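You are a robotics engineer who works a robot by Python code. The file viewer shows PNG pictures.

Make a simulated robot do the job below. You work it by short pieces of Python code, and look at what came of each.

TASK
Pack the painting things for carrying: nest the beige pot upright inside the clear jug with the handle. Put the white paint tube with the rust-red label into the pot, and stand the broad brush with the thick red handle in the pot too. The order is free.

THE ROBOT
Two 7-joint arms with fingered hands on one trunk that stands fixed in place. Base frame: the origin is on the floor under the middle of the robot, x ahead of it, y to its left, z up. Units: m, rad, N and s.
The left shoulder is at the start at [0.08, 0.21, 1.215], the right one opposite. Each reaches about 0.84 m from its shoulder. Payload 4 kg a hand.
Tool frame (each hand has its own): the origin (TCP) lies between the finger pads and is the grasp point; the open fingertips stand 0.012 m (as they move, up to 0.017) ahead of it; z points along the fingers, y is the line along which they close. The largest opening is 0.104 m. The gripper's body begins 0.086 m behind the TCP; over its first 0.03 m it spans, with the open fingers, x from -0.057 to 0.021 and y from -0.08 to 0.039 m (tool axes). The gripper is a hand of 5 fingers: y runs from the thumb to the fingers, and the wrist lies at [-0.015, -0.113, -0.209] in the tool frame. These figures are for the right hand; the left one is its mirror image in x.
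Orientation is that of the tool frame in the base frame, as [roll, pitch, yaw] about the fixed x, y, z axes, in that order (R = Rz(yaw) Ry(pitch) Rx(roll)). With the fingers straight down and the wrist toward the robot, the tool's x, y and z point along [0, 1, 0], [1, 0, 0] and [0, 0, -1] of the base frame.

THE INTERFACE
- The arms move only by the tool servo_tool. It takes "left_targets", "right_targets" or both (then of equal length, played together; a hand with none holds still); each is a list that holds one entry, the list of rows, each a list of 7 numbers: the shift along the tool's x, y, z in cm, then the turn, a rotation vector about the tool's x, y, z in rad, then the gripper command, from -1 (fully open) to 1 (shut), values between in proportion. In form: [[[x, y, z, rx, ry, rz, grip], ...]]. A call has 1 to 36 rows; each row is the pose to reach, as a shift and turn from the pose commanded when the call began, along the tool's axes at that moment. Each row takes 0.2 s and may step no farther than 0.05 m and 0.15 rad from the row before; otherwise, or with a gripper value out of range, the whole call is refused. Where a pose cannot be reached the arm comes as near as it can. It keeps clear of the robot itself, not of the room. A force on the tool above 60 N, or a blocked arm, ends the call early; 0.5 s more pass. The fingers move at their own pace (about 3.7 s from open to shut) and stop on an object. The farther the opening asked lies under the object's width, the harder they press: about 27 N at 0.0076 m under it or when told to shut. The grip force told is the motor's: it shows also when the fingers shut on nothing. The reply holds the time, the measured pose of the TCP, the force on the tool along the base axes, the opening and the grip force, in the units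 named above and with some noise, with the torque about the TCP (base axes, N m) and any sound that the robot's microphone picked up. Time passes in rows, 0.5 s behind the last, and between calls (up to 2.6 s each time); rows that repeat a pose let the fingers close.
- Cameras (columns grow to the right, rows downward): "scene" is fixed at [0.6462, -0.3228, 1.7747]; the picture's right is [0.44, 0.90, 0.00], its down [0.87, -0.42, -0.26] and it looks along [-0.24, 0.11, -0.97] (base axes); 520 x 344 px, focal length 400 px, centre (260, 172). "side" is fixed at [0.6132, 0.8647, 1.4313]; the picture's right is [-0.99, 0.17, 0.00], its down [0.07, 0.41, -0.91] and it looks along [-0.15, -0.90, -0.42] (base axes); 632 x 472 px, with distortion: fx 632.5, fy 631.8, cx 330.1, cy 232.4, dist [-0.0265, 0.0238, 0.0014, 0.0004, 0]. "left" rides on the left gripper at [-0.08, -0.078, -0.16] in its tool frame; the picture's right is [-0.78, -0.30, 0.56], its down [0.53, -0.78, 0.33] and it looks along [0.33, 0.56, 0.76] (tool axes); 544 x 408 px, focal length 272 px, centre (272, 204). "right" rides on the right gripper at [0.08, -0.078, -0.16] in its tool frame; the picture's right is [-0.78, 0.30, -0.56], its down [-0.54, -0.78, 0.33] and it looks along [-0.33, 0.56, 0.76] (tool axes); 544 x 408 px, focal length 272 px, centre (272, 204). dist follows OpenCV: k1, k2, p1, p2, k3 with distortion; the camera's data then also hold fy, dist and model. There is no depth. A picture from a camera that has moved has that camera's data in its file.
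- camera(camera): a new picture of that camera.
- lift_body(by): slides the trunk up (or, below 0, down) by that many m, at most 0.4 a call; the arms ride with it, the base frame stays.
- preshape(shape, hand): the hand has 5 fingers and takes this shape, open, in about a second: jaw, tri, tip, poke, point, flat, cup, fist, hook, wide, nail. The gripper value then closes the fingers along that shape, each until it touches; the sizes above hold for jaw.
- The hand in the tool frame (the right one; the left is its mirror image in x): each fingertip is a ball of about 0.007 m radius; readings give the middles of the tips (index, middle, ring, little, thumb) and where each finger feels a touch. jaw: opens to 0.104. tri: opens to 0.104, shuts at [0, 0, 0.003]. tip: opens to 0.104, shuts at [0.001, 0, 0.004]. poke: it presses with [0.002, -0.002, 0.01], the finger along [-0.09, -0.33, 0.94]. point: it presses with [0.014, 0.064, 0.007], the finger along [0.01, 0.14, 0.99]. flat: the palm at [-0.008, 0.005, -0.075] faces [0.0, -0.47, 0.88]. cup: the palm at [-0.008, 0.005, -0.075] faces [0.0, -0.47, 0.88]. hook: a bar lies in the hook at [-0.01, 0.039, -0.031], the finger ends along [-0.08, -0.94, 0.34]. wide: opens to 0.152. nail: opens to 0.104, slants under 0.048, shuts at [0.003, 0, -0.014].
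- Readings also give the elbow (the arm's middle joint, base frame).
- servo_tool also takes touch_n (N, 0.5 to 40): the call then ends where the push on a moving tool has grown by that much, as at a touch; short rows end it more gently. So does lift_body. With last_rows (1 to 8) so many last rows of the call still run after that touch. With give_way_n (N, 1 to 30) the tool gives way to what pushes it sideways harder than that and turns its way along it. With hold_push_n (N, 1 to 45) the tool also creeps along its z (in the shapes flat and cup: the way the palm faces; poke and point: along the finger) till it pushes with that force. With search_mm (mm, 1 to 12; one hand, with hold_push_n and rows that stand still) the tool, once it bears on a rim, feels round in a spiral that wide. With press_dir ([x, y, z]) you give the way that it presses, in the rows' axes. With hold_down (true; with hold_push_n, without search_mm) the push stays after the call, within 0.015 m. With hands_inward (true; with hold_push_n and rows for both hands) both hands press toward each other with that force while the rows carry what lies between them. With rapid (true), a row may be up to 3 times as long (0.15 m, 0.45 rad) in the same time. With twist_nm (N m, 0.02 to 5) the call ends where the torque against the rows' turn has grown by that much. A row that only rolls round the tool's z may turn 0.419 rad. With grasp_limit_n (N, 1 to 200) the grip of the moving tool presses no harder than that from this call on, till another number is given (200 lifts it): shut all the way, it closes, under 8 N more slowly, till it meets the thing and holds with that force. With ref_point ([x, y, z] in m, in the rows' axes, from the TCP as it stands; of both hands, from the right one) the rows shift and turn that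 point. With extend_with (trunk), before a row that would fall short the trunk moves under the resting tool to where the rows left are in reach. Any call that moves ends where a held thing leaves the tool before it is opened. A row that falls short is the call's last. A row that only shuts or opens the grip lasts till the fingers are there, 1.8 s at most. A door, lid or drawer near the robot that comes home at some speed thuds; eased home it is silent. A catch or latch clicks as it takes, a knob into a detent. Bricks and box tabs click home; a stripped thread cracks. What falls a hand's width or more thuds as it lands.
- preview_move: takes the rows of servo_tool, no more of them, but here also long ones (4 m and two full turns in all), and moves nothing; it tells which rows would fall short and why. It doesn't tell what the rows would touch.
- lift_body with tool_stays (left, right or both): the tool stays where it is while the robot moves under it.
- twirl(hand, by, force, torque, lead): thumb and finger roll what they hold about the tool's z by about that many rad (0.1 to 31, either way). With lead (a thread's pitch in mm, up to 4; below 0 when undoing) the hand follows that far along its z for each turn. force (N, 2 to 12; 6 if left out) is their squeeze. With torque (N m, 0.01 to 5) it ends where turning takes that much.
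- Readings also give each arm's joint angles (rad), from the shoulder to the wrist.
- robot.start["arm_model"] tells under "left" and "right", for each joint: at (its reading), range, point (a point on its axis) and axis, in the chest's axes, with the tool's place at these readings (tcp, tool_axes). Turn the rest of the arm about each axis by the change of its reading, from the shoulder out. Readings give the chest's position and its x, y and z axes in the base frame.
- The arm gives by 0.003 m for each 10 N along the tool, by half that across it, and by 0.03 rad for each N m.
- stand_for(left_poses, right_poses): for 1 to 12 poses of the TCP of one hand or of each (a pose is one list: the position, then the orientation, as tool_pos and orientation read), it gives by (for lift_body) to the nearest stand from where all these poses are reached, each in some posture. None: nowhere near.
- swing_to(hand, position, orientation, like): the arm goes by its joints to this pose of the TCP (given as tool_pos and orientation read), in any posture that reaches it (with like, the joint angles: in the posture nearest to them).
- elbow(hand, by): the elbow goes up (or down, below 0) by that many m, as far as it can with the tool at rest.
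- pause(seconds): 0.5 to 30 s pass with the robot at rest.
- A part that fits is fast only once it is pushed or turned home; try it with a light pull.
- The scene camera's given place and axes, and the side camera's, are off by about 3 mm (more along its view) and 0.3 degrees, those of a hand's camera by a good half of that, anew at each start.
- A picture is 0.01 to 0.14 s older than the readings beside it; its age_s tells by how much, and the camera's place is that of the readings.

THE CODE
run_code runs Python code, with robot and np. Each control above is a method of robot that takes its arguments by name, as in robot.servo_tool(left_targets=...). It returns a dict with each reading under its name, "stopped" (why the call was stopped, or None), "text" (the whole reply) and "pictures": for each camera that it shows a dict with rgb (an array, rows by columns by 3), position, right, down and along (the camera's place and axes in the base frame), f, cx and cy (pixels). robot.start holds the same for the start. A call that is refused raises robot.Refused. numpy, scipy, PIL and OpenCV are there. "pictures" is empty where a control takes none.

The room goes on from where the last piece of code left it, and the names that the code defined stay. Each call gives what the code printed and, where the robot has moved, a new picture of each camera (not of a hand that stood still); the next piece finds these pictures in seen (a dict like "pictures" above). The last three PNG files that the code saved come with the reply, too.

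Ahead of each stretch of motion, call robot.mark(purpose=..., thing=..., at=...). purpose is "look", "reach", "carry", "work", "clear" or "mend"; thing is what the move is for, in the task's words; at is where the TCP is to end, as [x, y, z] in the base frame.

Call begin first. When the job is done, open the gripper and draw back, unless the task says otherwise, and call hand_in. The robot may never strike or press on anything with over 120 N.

Request:
begin()

```text
The code runs in /workdir/runs/start0.
time_s: 0.0
left_tool_pos: [0.5293, -0.0532, 1.151]
left_orientation: [-3.139, -0.002, 1.571]
left_wrist_force: [-0.1, -0.2, -0.9]
left_ft_torque: [0.02, 0.0, 0.0]
left_width: 0.1032
left_gripper_force: 0.0
left_shape: jaw
left_fingertips: [[-0.0063, 0.0577, 0.0033], [0.0113, 0.0586, 0.0044], [0.028, 0.0602, 0.0003], [0.0428, 0.0569, -0.0191], [-0.0003, -0.0588, 0.0019]]
left_joint angles: [-0.693, 1.232, 0.084, 1.367, -0.494, -1.993, 0.297]
left_elbow: [0.2945, 0.0326, 1.097]
right_tool_pos: [0.3653, -0.4908, 1.0566]
right_orientation: [-3.141, -0.004, 1.57]
right_wrist_force: [-0.2, 0.5, -0.3]
right_ft_torque: [0.0, -0.05, 0.01]
right_width: 0.1038
right_gripper_force: 0.1
right_shape: jaw
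right_fingertips: [[0.0057, 0.0575, 0.003], [-0.011, 0.0591, 0.0041], [-0.028, 0.0595, 0.0006], [-0.0434, 0.0573, -0.0186], [-0.0001, -0.0589, 0.0016]]
right_joint angles: [1.288, 0.853, -0.309, 1.796, 0.888, -2.014, -0.389]
right_elbow: [0.1312, -0.4179, 1.0036]
trunk travel left (down, up): [-0.59, 0.25]
chest position: [0.0026, -0.0016, 1.2149]
chest axes: [[1.0, 0.0002, -0.0023], [-0.0002, 1.0, 0.0019], [0.0023, -0.0018, 1.0]]
at 0 s; pictures: scene, right, left, side
```

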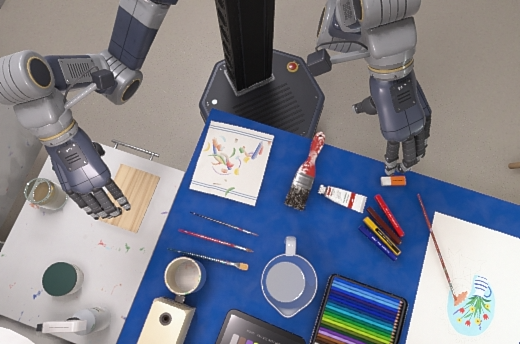

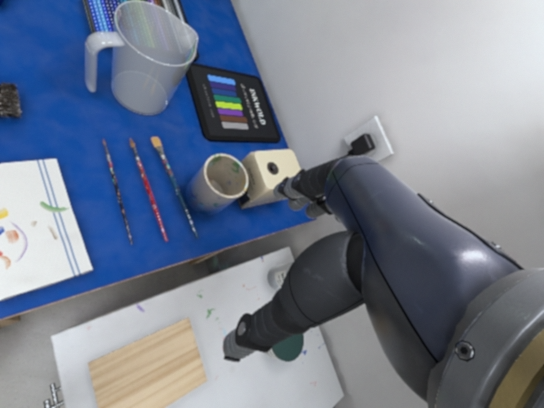

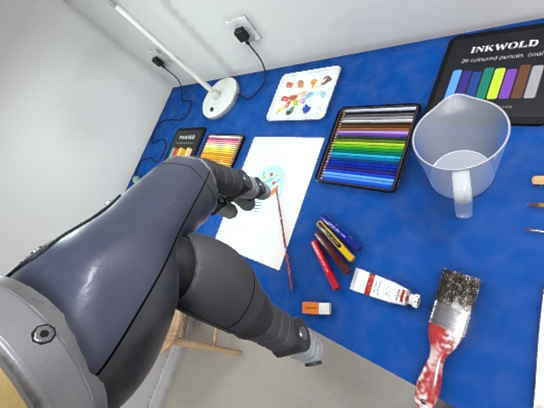

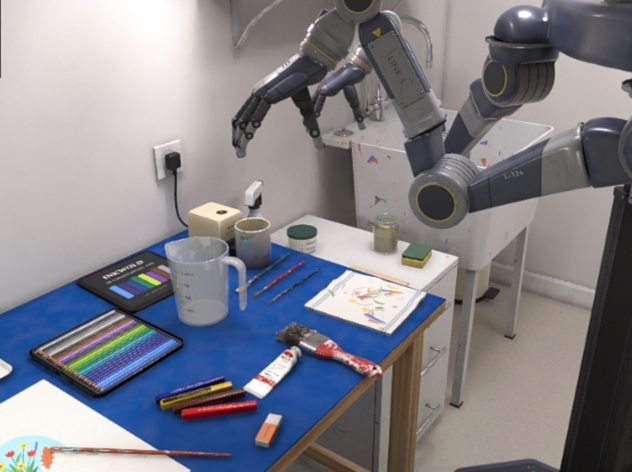

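```python
import numpy as np, cv2
from PIL import Image
S=robot.start
print(S.keys())
P=S['pictures']
for k,v in P.items():
    print(k,{a:(b if a!='rgb' else b.shape) for a,b in v.items()})
print(S['arm_model'])
def up(img,box,sc,name):
    x0,y0,x1,y1=box
    im=Image.fromarray(img[y0:y1,x0:x1]).resize(((x1-x0)*sc,(y1-y0)*sc),Image.BICUBIC)
    im.save(name)
up(P['scene']['rgb'],(130,110,430,344),4,'a.png')
up(P['side']['rgb'],(140,180,420,440),4,'b.png')
up(P['right']['rgb'],(60,0,340,250),4,'c.png')
```

```text
dict_keys(['stopped', 'text', 'time_s', 'left_tool_pos', 'left_orientation', 'left_wrist_force', 'left_ft_torque', 'left_width', 'left_gripper_force', 'left_shape', 'left_fingertips', 'left_joint angles', 'left_elbow', 'right_tool_pos', 'right_orientation', 'right_wrist_force', 'right_ft_torque', 'right_width', 'right_gripper_force', 'right_shape', 'right_fingertips', 'right_joint angles', 'right_elbow', 'trunk travel left (down, up)', 'chest position', 'chest axes', 'pictures', 'arm_model'])
scene {'position': array([ 0.6462, -0.3228,  1.7747]), 'right': array([0.4378, 0.8991, 0.    ]), 'down': array([ 0.8678, -0.4226, -0.2616]), 'along': array([-0.2352,  0.1145, -0.9652]), 'f': 399.8, 'cx': 260.0, 'cy': 172.0, 'age_s': 0.049, 'rgb': (344, 520, 3)}
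right {'position': array([ 0.2885, -0.4089,  1.2161]), 'right': array([ 0.2967, -0.7764,  0.5561]), 'down': array([-0.777 , -0.5348, -0.3321]), 'along': array([ 0.5552, -0.3336, -0.7619]), 'f': 272.5, 'cx': 272.0, 'cy': 204.0, 'age_s': 0.042, 'rgb': (408, 544, 3)}
left {'position': array([ 0.4516, -0.1342,  1.3112]), 'right': array([-0.2966, -0.7758, -0.5569]), 'down': array([-0.7769,  0.5352, -0.3318]), 'along': array([ 0.5555,  0.3343, -0.7613]), 'f': 272.5, 'cx': 272.0, 'cy': 204.0, 'age_s': 0.049, 'rgb': (408, 544, 3)}
side {'position': array([0.6132, 0.8647, 1.4313]), 'right': array([-0.9854,  0.17  ,  0.    ]), 'down': array([ 0.0709,  0.4113, -0.9087]), 'along': array([-0.1545, -0.8955, -0.4173]), 'f': 632.5, 'cx': 330.1, 'cy': 232.4, 'fy': 631.8, 'dist': array([-0.0265,  0.0238,  0.0014,  0.0004,  0.    ]), 'model': 'radial', 'age_s': 0.049, 'rgb': (472, 632, 3)}
{'left': {'at': [-0.6922, 1.23168, 0.08395, 1.36694, -0.49463, -1.99264, 0.29671], 'range': [[-1.8675, 1.8675], [-1.15192, 2.16421], [-2.56563, 2.56563], [0.03491, 2.56563], [-2.86234, 2.86234], [-2.00713, 2.00713], [-3.00197, 3.00197]], 'point': [[0.0771, 0.2124, 0.0699], [0.0772, 0.2122, -0.0001], [0.1426, 0.158, -0.0298], [0.2891, 0.0344, -0.1179], [0.3191, 0.0202, -0.0256], [0.4104, -0.0337, 0.1487], [0.4527, -0.0338, 0.093]], 'axis': [[-0.0023, 0.0019, 1.0], [-0.6383, -0.7698, 0.0], [-0.7267, 0.6025, 0.3299], [-0.6147, -0.7848, 0.0792], [-0.4474, 0.2643, -0.8544], [-0.2326, -0.9569, -0.1741], [-0.6047, 0.002, 0.7965]], 'slides': [False, False, False, False, False, False, False], 'tcp': [0.5246, -0.0492, -0.0601], 'tool_axes': [[-0.0002, 1.0, -0.0027], [1.0, 0.0002, 0.0036], [0.0036, -0.0027, -1.0]]}, 'right': {'at': [1.28893, 0.85347, -0.30945, 1.79525, 0.88785, -2.01411, -0.38973], 'range': [[-1.8675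, 1.8675], [-1.15192, 2.16421], [-2.56563, 2.56563], [0.03491, 2.56563], [-2.86234, 2.86234], [-2.00713, 2.00713], [-3.00197, 3.00197]], 'point': [[0.0771, -0.2076, 0.0707], [0.0772, -0.2078, 0.0007], [0.0962, -0.273, -0.0583], [0.1313, -0.415, -0.2104], [0.1641, -0.4313, -0.1194], [0.247, -0.5008, 0.0535], [0.2893, -0.501, -0.0023]], 'axis': [[0.0023, -0.0019, -1.0], [-0.9605, -0.2782, -0.0017], [0.2112, -0.7251, -0.6555], [-0.8597, -0.4569, 0.2284], [0.4064, -0.3409, 0.8477], [-0.3025, -0.9257, -0.2272], [0.6045, -0.002, -0.7966]], 'slides': [False, False, False, False, False, False, False], 'tcp': [0.3612, -0.4863, -0.1554], 'tool_axes': [[-0.0002, 1.0, -0.0027], [1.0, 0.0002, 0.0034], [0.0034, -0.0027, -1.0]]}}
at 0 s; pictures: a.png, b.png, c.png
```

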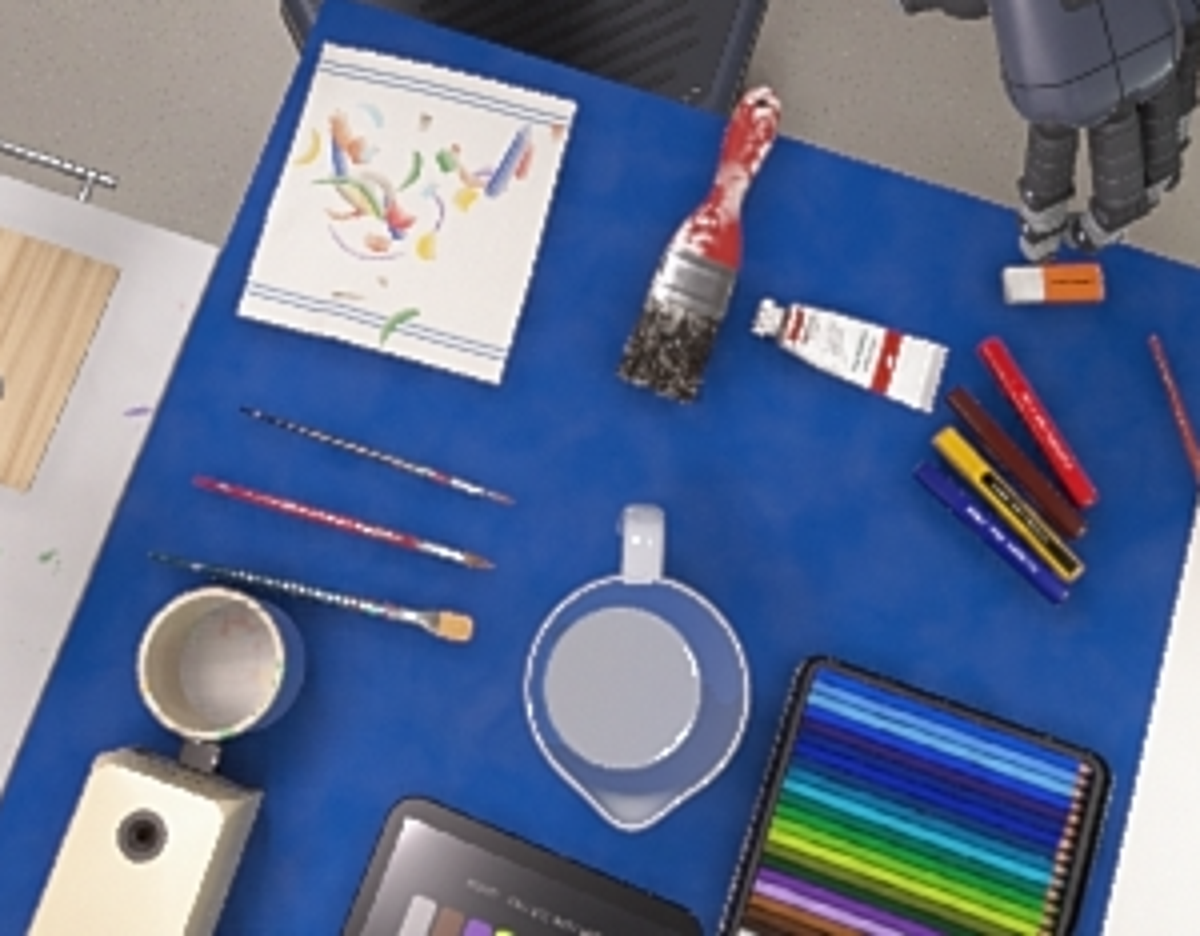

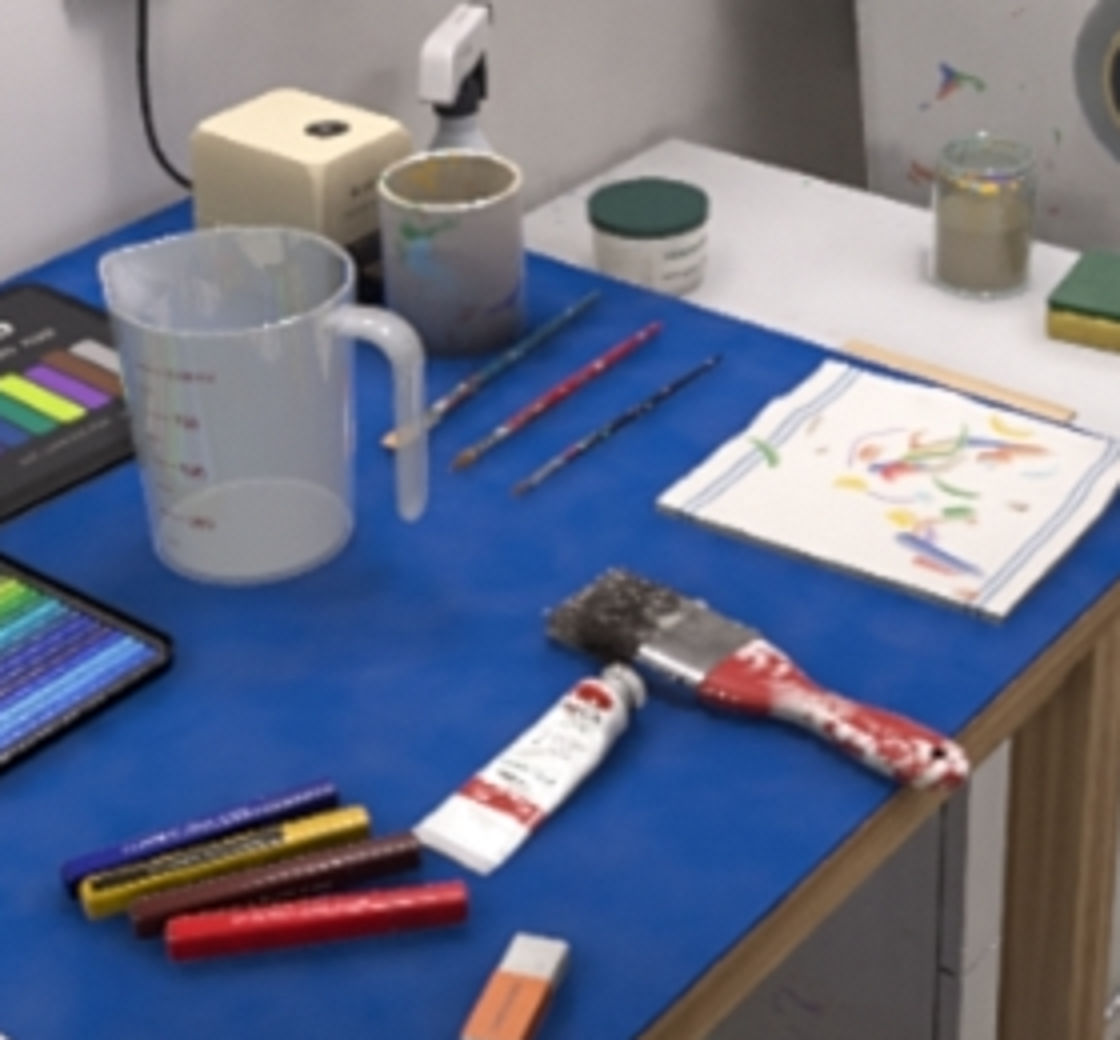

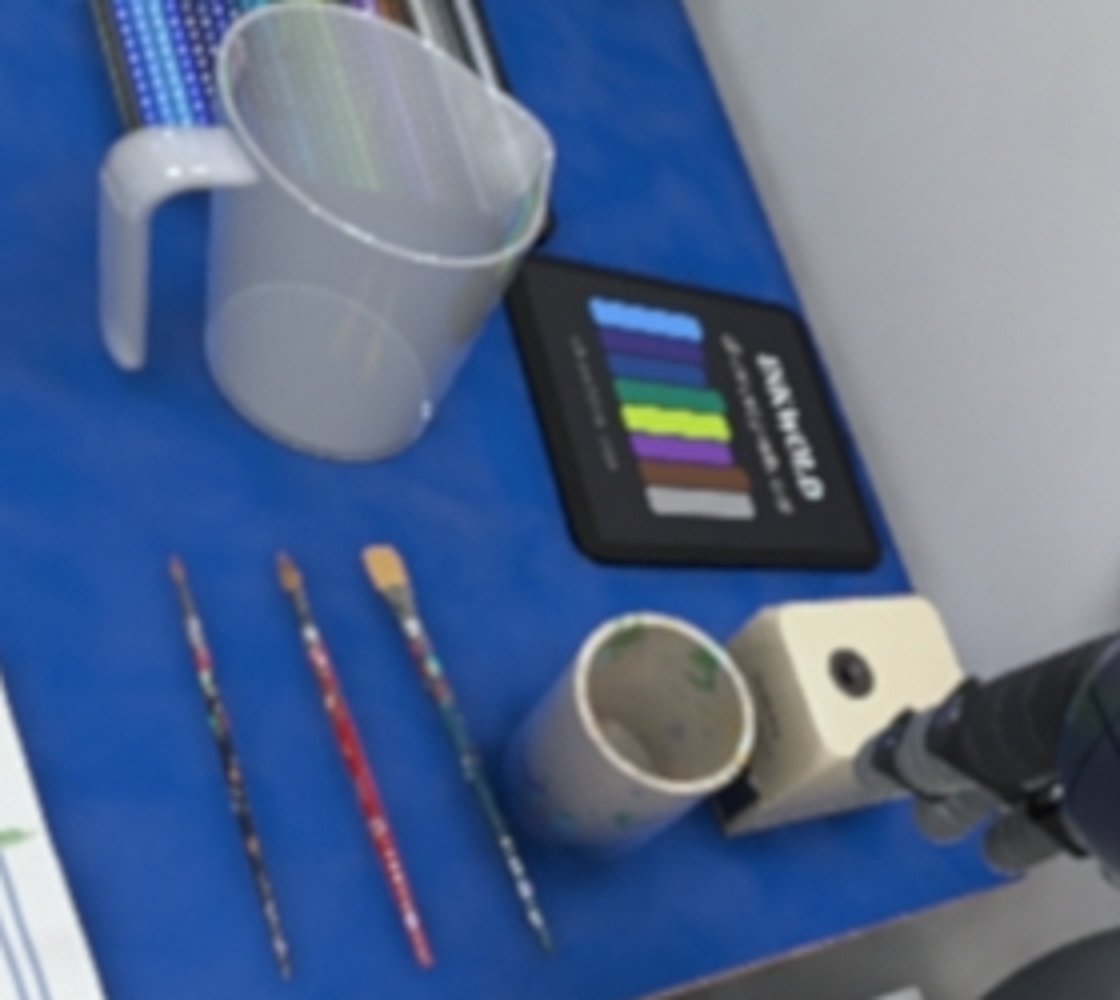

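```python
def grab(cam,n=4):
    ims=[]
    for i in range(n):
        r=robot.camera(camera=cam)
        p=r['pictures'][cam]
        ims.append(p['rgb'].astype(float))
    p=dict(p); p['rgb']=np.clip(np.mean(ims,0),0,255).astype(np.uint8)
    return p
P0={c:grab(c) for c in ['scene','side','left','right']}
def ray(p,u,v):
    x=(u-p['cx'])/p['f']; y=(v-p['cy'])/p.get('fy',p['f'])
    if 'dist' in p:
        K=np.array([[p['f'],0,p['cx']],[0,p['fy'],p['cy']],[0,0,1]])
        x,y=cv2.undistortPoints(np.array([[[u,v]]],float),K,np.array(p['dist']))[0,0]
    d=x*p['right']+y*p['down']+p['along']
    return np.array(p['position']),d/np.linalg.norm(d)
def proj(p,X):
    X=np.atleast_2d(X)-p['position']
    c=np.stack([X@p['right'],X@p['down'],X@p['along']],1)
    if 'dist' in p:
        K=np.array([[p['f'],0,p['cx']],[0,p['fy'],p['cy']],[0,0,1]])
        return cv2.projectPoints(c,np.zeros(3),np.zeros(3),K,np.array(p['dist']))[0][:,0]
    return np.stack([p['cx']+p['f']*c[:,0]/c[:,2],p['cy']+p['f']*c[:,1]/c[:,2]],1)
def tri(obs):
    A=np.zeros((3,3));b=np.zeros(3)
    for p,u,v in obs:
        o,d=ray(p,u,v);M=np.eye(3)-np.outer(d,d);A+=M;b+=M@o
    X=np.linalg.solve(A,b)
    return X,[np.round(proj(p,X)[0]-[u,v],1) for p,u,v in obs]
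def onz(p,u,v,z):
    o,d=ray(p,u,v);return o+d*(z-o[2])/d[2]
def upg(img,box,sc,name,pts=None,step=10):
    x0,y0,x1,y1=box
    im=np.array(Image.fromarray(img[y0:y1,x0:x1]).resize(((x1-x0)*sc,(y1-y0)*sc),Image.BICUBIC))
    if pts is not None:
        for q in pts:
            cv2.circle(im,(int(round((q[0]-x0+.5)*sc)),int(round((q[1]-y0+.5)*sc))),1,(0,255,0),-1)
    Image.fromarray(im).save(name)
upg(P0['left']['rgb'],(290,220,520,408),5,'a.png')
upg(P0['scene']['rgb'],(270,120,420,250),8,'b.png')
upg(P0['side']['rgb'],(230,310,400,455),7,'c.png')
for k in P0: print(k,P0[k]['position'],P0[k]['along'])
```

```text
scene [ 0.6462 -0.3228  1.7747] [-0.2352  0.1145 -0.9652]
side [0.6132 0.8647 1.4313] [-0.1545 -0.8955 -0.4173]
left [ 0.4516 -0.1342  1.3112] [ 0.5555  0.3343 -0.7613]
right [ 0.2885 -0.4089  1.2161] [ 0.5552 -0.3336 -0.7619]
at 0 s; pictures: a.png, b.png, c.png
```

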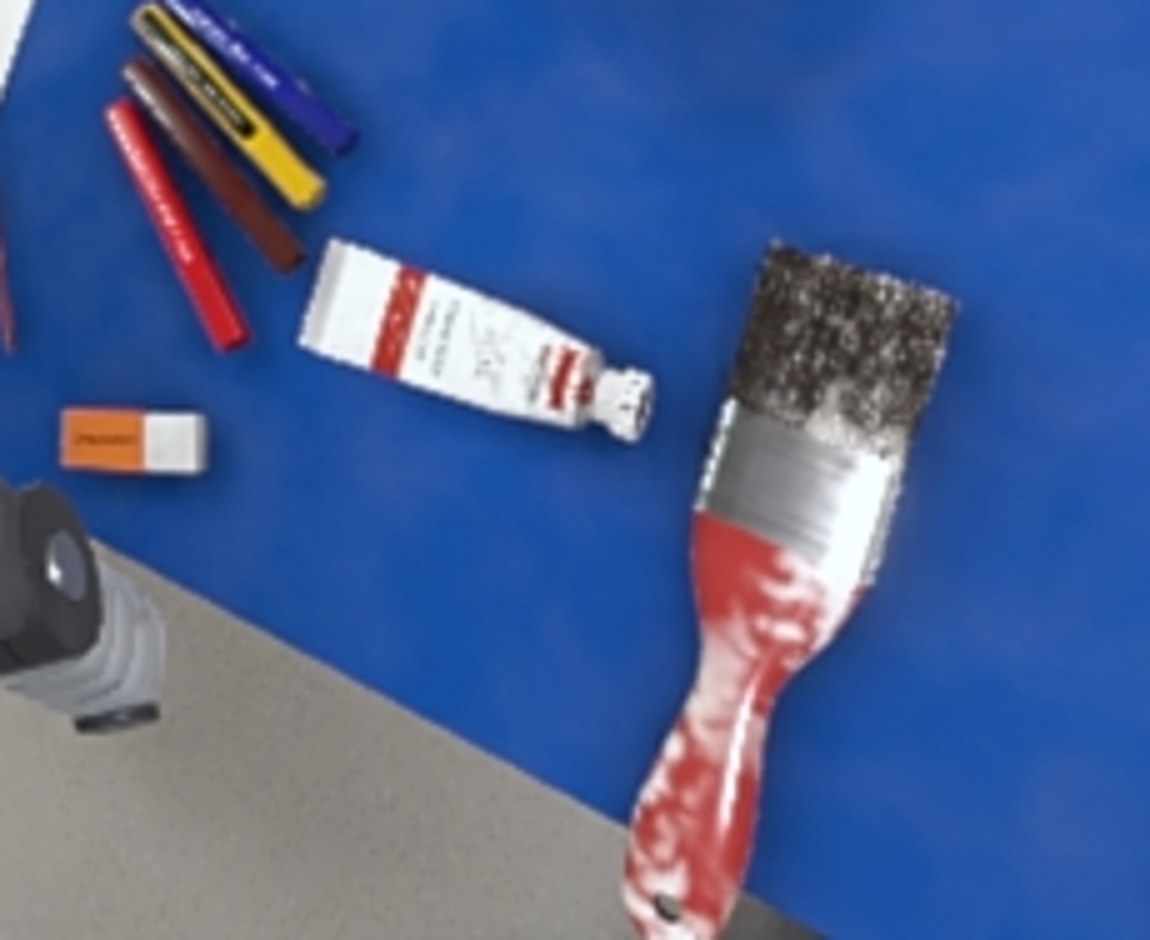

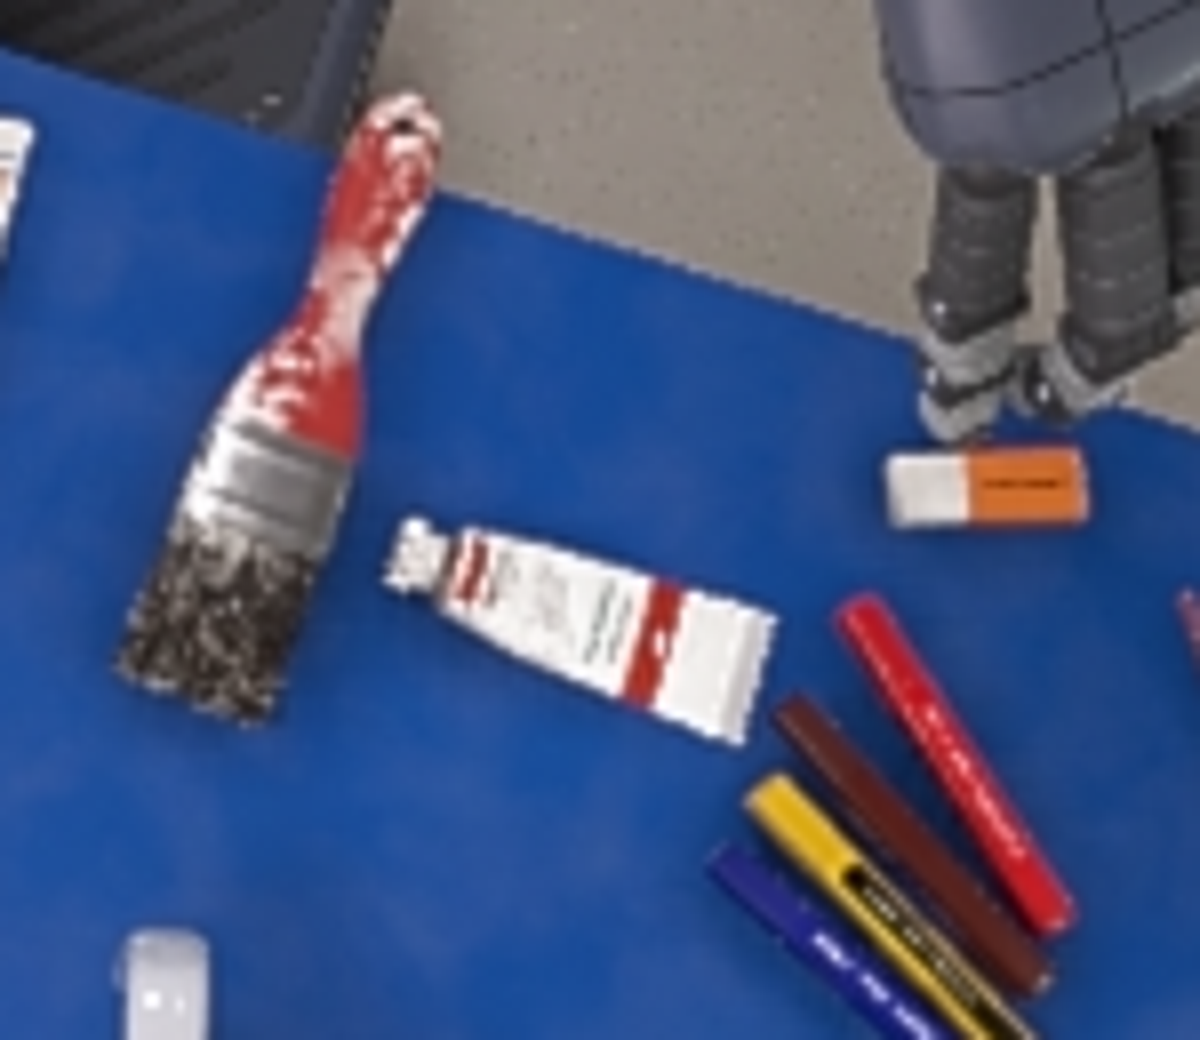

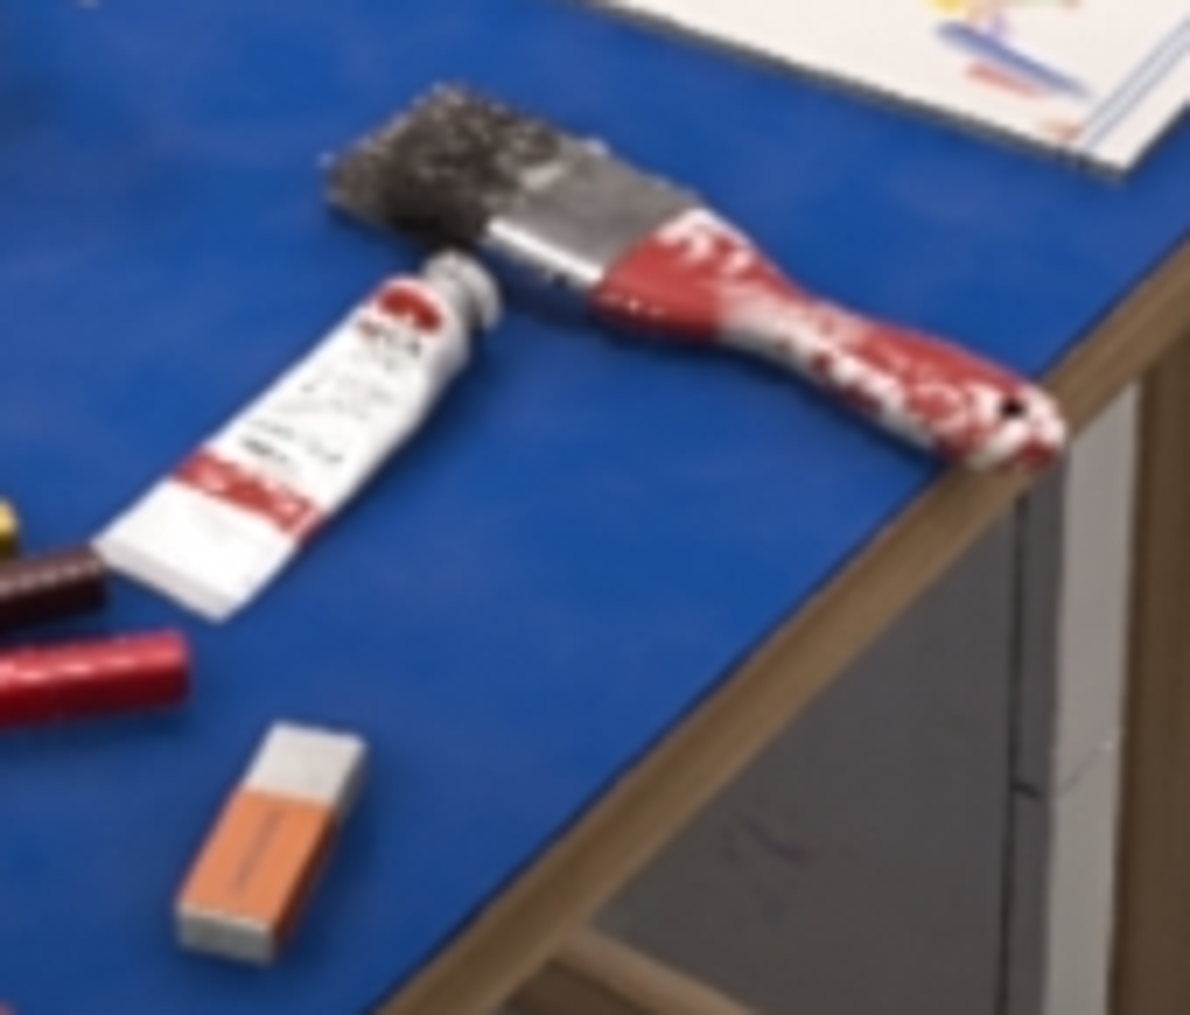

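```python
def cp(cam,box,sc,PP=None):
    PP=PP or P0
    return lambda x,y:(PP[cam],box[0]+x/sc-.5,box[1]+y/sc-.5)
L=cp('left',(290,220),5);C=cp('scene',(270,120),8);D=cp('side',(230,310),7)
C4=cp('scene',(130,110),4);D4=cp('side',(140,180),4);R4=cp('right',(60,0),4)
np.set_printoptions(precision=4,suppress=True)
for n,o in dict(
 hole=[L(667,905),C(404,124),D(1010,408)],
 tube_crimp_far=[L(332,238),C(742,745),D(92,545)],
 tube_crimp_near=[L(299,344),C(779,620),D(222,618)],
 tube_red=[L(567,378),C(472,570),D(408,310)],
 ferr_l=[L(700,512),C(354,458),D(598,284)],
 brist_l=[L(772,242),C(268,725),D(328,165)],
 brist_r=[L(957,298),C(116,670),D(445,88)],
 eraser=[L(145,440),C(969,487),D(283,797)],
 towel1=[C4(499,382),D4(657,501)],
 towel2=[C4(576,102),D4(1003,613)],
 towel3=[C4(238,315),D4(832,361),(P0['right'],92,269)],
 b1tip=[C4(514,500),D4(512,493),R4(174,555)],
 b1end=[C4(241,409),D4(724,357),R4(287,978)],
 b2tip=[C4(494,567),D4(451,467),R4(284,552)],
 b2end=[C4(194,481),D4(661,326),R4(427,966)],
 b3end=[C4(149,555),D4(600,295),R4(549,952)],
 sharp=[C4(142,835),D4(326,129),R4(850,673)],
 spout=[C4(632,829),D4(102,263),R4(552,152)],
).items():
    print(n,*tri(o))
upg(P0['scene']['rgb'],(140,230,330,344),6,'a.png')
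upg(P0['side']['rgb'],(155,195,285,335),8,'b.png')
upg(P0['left']['rgb'],(400,80,530,230),7,'c.png')
```

```text
hole [ 0.3805 -0.0115  0.7581] [array([-0.1, -0.2]), array([0.6, 1.4]), array([ 2.4, -0.7])]
tube_crimp_far [ 0.6111 -0.0107  0.746 ] [array([-0.4,  0. ]), array([0. , 0.5]), array([ 0.9, -0.2])]
tube_crimp_near [0.5807 0.0211 0.7454] [array([-0.5, -0.5]), array([0.1, 0.6]), array([ 1.7, -0.1])]
tube_red [ 0.5256 -0.0666  0.7657] [array([-0.4, -0.3]), array([0.3, 1. ]), array([ 1.9, -0.4])]
ferr_l [ 0.4744 -0.0811  0.7574] [array([-0.4, -0.7]), array([0.3, 0.9]), array([ 2. , -0.4])]
brist_l [ 0.5394 -0.1477  0.7573] [array([-0.6, -0.5]), array([0.1, 0.6]), array([ 1.4, -0.2])]
brist_r [ 0.5025 -0.1831  0.7557] [array([-0.7, -0.8]), array([0.2, 0.8]), array([ 1.8, -0.3])]
eraser [0.5713 0.0959 0.7552] [array([-0.5, -0.3]), array([0.3, 1.1]), array([ 2.4, -0.3])]
towel1 [ 0.4727 -0.2536  0.7502] [array([0.4, 1. ]), array([ 1.3, -0.4])]
towel2 [ 0.3224 -0.123   0.7507] [array([0.4, 1.1]), array([ 1.7, -0.6])]
towel3 [ 0.3556 -0.3887  0.7502] [array([-0. ,  0.4]), array([ 0.4, -0.1]), array([-0.2, -0.1])]
b1tip [ 0.5451 -0.2801  0.7458] [array([-0.3,  1.4]), array([1.6, 0. ]), array([-0.9, -1. ])]
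b1end [ 0.413  -0.4128  0.745 ] [array([-0.2,  0.7]), array([ 1., -0.]), array([-0.2, -0.8])]
b2tip [ 0.576  -0.31    0.7466] [array([-0.6,  0.9]), array([1.1, 0.3]), array([-0.6, -1.2])]
b2end [ 0.4433 -0.4573  0.7454] [array([0.2, 0.7]), array([ 1.1, -0.1]), array([ 0.3, -0.4])]
b3end [ 0.4745 -0.5003  0.7474] [array([0.5, 0.7]), array([ 1.2, -0.1]), array([ 0.6, -0.2])]
sharp [ 0.6295 -0.5447  0.8475] [array([0.3, 1. ]), array([1.6, 0.5]), array([ 0.9, -0.7])]
spout [ 0.7411 -0.3075  0.8801] [array([-1.3,  2.3]), array([2.1, 1.1]), array([-1.1, -2.9])]
at 0 s; pictures: a.png, b.png, c.png
```

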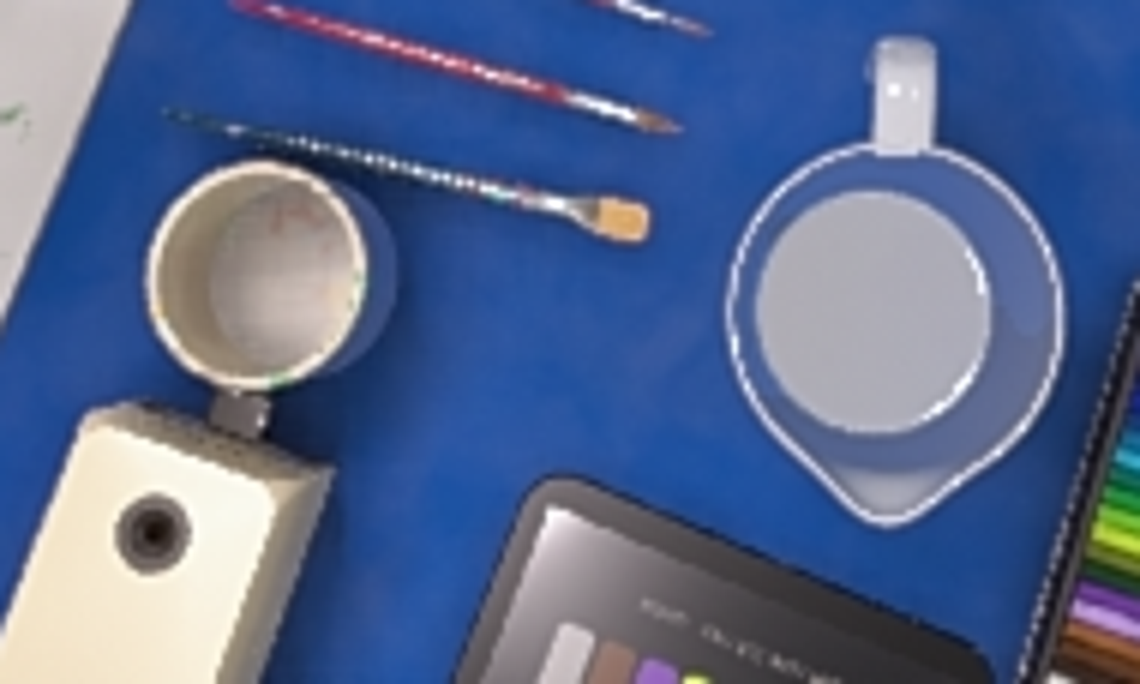

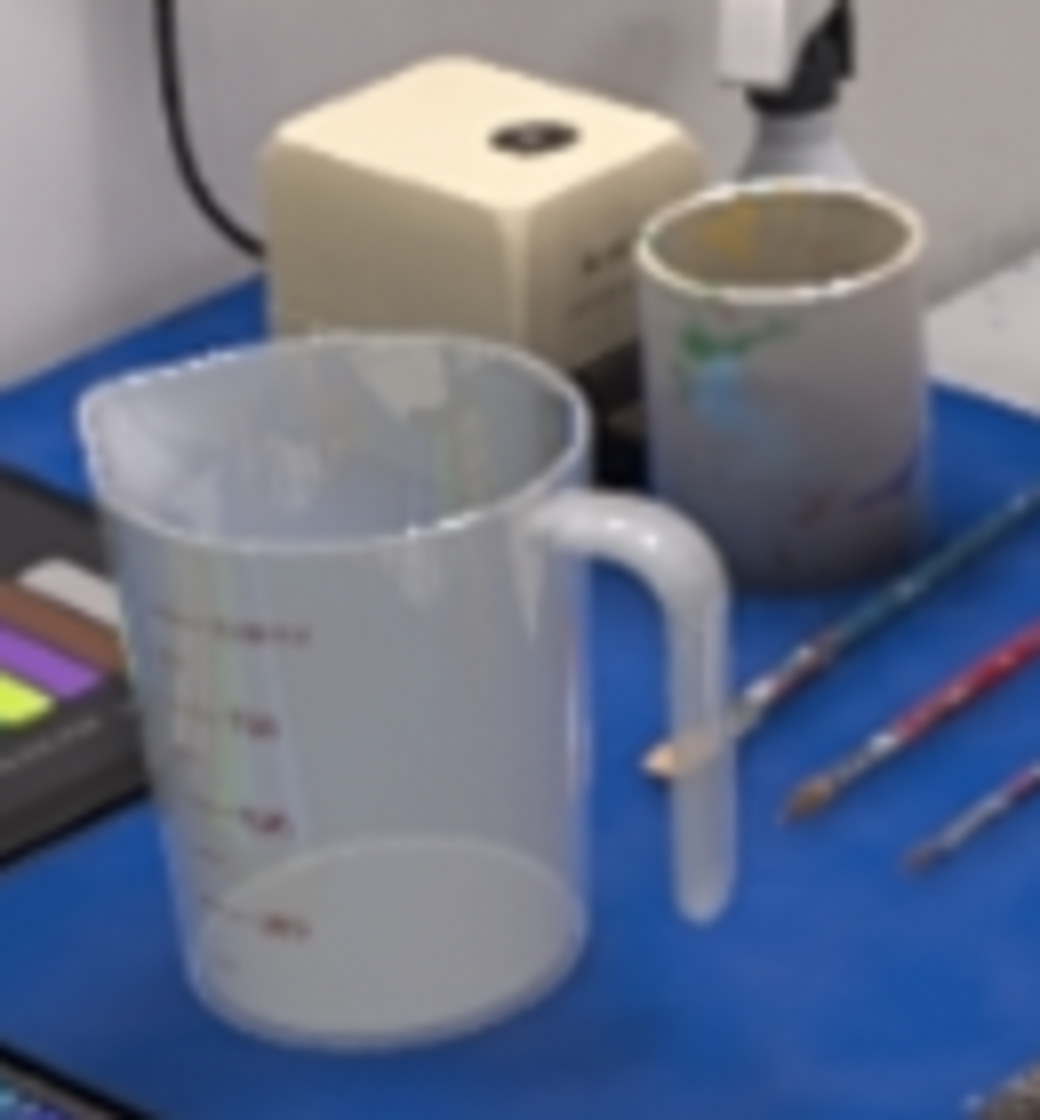

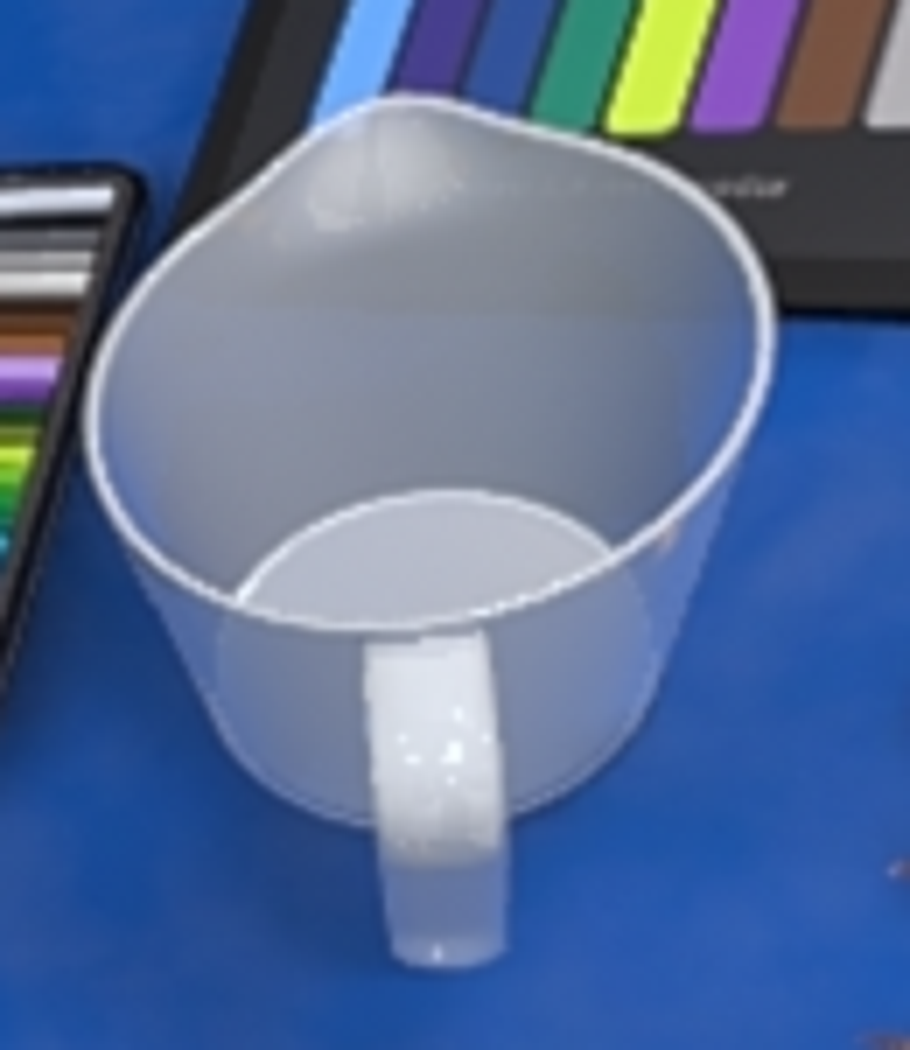

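```python
from scipy.optimize import least_squares
from scipy.spatial.transform import Rotation as Rot, Slerp
feat=dict(
 hole=[L(667,905),C(404,124),D(1010,408)],
 tube_crimp_far=[L(332,238),C(742,745),D(92,545)],
 tube_crimp_near=[L(299,344),C(779,620),D(222,618)],
 tube_red=[L(567,378),C(472,570),D(408,310)],
 ferr_l=[L(700,512),C(354,458),D(598,284)],
 brist_l=[L(772,242),C(268,725),D(328,165)],
 brist_r=[L(957,298),C(116,670),D(445,88)],
 eraser=[L(145,440),C(969,487),D(283,797)],
 towel1=[C4(499,382),D4(657,501)],
 towel2=[C4(576,102),D4(1003,613)],
 towel3=[C4(238,315),D4(832,361),(P0['right'],92,269)],
 b1tip=[C4(514,500),D4(512,493),R4(174,555)],
 b1end=[C4(241,409),D4(724,357),R4(287,978)],
 b2tip=[C4(494,567),D4(451,467),R4(284,552)],
 b2end=[C4(194,481),D4(661,326),R4(427,966)],
 b3end=[C4(149,555),D4(600,295),R4(549,952)],
 sharp=[C4(142,835),D4(326,129),R4(850,673)])
cams=['scene','side','left','right']
def adj(p,d):
    q=dict(p);R=Rot.from_rotvec(d[3:]).as_matrix()
    q['position']=p['position']+d[:3]
    for k in['right','down','along']:q[k]=R@p[k]
    return q
name=lambda p:[c for c in cams if P0[c] is p][0]
X0=np.array([tri(o)[0] for o in feat.values()])
def res(x):
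    d=x[:24].reshape(4,6);X=x[24:].reshape(-1,3);r=[]
    Q={c:adj(P0[c],d[i]) for i,c in enumerate(cams)}
    for j,o in enumerate(feat.values()):
        for p,u,v in o: r+=list((proj(Q[name(p)],X[j])[0]-[u,v])/0.4)
    for i in range(4):
        s=1 if i<2 else .6
        r+=list(d[i,:3]/(.0025*s))+list(d[i,3:]/(.004*s))
    return np.array(r)
sol=least_squares(res,np.r_[np.zeros(24),X0.ravel()],x_scale=.003)
dC=sol.x[:24].reshape(4,6);print(dC,sol.cost)
for n,X in zip(feat,sol.x[24:].reshape(-1,3)):print(n,X)
Q0={c:adj(P0[c],dC[i]) for i,c in enumerate(cams)}
C6=cp('scene',(140,230),6,Q0);D8=cp('side',(155,195),8,Q0);L7=cp('left',(400,80),7,Q0);R4q=cp('right',(60,0),4,Q0)
def fitcirc(obs,x0):
    def f(x):
        return [np.linalg.norm(onz(p,u,v,x[2])[:2]-x[:2])-x[3] for p,u,v in obs]
    s=least_squares(f,x0);return s.x,np.round(s.fun*1000,1)
print('pot rim mid',*fitcirc([C6(151,275),C6(260,165),C6(362,275),C6(255,386),C6(185,192),C6(333,352),D8(645,255),D8(918,228),D8(780,185),D8(780,294),R4q(579,685),R4q(645,617),R4q(749,720),R4q(690,789)],[.55,-.48,.85,.04]))
print('jug rim',*fitcirc([C6(730,310),C6(1061,310),C6(785,188),C6(1010,192),C6(770,420),C6(1020,420),D8(584,425),D8(300,547),D8(400,335),D8(480,510),L7(91,420),L7(768,335),L7(360,628),L7(650,530),L7(170,570),L7(700,195),R4q(220,70),R4q(450,262),R4q(310,208),R4q(320,6)],[.67,-.27,.88,.06]))
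print('jug floor',*fitcirc([C6(756,312),C6(991,312),C6(873,190),C6(873,433),D8(430,835),L7(450,490),L7(300,540),L7(580,525),R4q(290,284)],[.67,-.27,.745,.05]))
```

```text
[[ 0.0011  0.0001 -0.0028 -0.0017 -0.0017 -0.0027]
 [-0.0009  0.001   0.0011  0.0028 -0.0002 -0.001 ]
 [ 0.001  -0.0003 -0.0011 -0.0007 -0.0011  0.0003]
 [-0.0011 -0.0001  0.0017  0.0002  0.0001  0.0006]] 19.692650522617093
hole [ 0.3815 -0.0116  0.7534]
tube_crimp_far [ 0.6121 -0.0113  0.7421]
tube_crimp_near [0.5819 0.0206 0.7413]
tube_red [ 0.5268 -0.0672  0.7613]
ferr_l [ 0.4752 -0.0817  0.7529]
brist_l [ 0.5403 -0.1486  0.7529]
brist_r [ 0.5033 -0.1842  0.7509]
eraser [0.5729 0.0955 0.7511]
towel1 [ 0.4729 -0.2546  0.7452]
towel2 [ 0.3226 -0.1232  0.7457]
towel3 [ 0.3553 -0.3887  0.7455]
b1tip [ 0.546  -0.2802  0.7423]
b1end [ 0.4128 -0.4134  0.7402]
b2tip [ 0.5767 -0.3103  0.7431]
b2end [ 0.4434 -0.4579  0.7408]
b3end [ 0.4748 -0.5011  0.7429]
sharp [ 0.63   -0.5456  0.8447]
pot rim mid [ 0.5612 -0.4772  0.8369  0.0399] [ 0.1  0.3 -0.3  0.6  1.9  1.2 -0.  -0.8 -1.1 -1.2 -0.2  0.2 -0.9 -0. ]
jug rim [ 0.6777 -0.2696  0.8844  0.0584] [ 0.9  0.4 -0.3  0.4  0.2 -1.5 -0.8  0.2 -0.3 -2.6  1.8 -0.6  0.5 -1.3
  1.   0.2  0.5  0.5  1.8 -1.1]
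jug floor [ 0.6781 -0.2698  0.7422  0.0485] [-0.2  0.5  0.1 -0.1  0.2  0.8 -0.3 -0.5 -0.6]
at 0 s; pictures: none, as the robot has not moved
```

```python
def Rm(o):return Rot.from_euler('xyz',o).as_matrix()
pl,Rl=np.array(S['left_tool_pos']),Rm(S['left_orientation'])
pr,Rr=np.array(S['right_tool_pos']),Rm(S['right_orientation'])
g=np.array([[0,y,z] for y in np.arange(-.12,.081,.02) for z in np.arange(-.2,.021,.02)])
upg(Q0['side']['rgb'],(215,0,385,170),6,'a.png',proj(Q0['side'],pl+g@Rl.T))
upg(Q0['scene']['rgb'],(0,40,160,230),6,'b.png',proj(Q0['scene'],pr+np.array(S['right_fingertips'])@Rr.T))
upg(Q0['right']['rgb'],(200,130,544,408),3,'c.png',proj(Q0['right'],pr+np.array(S['right_fingertips'])@Rr.T))
```

```text
at 0 s; pictures: a.png, b.png, c.png
```

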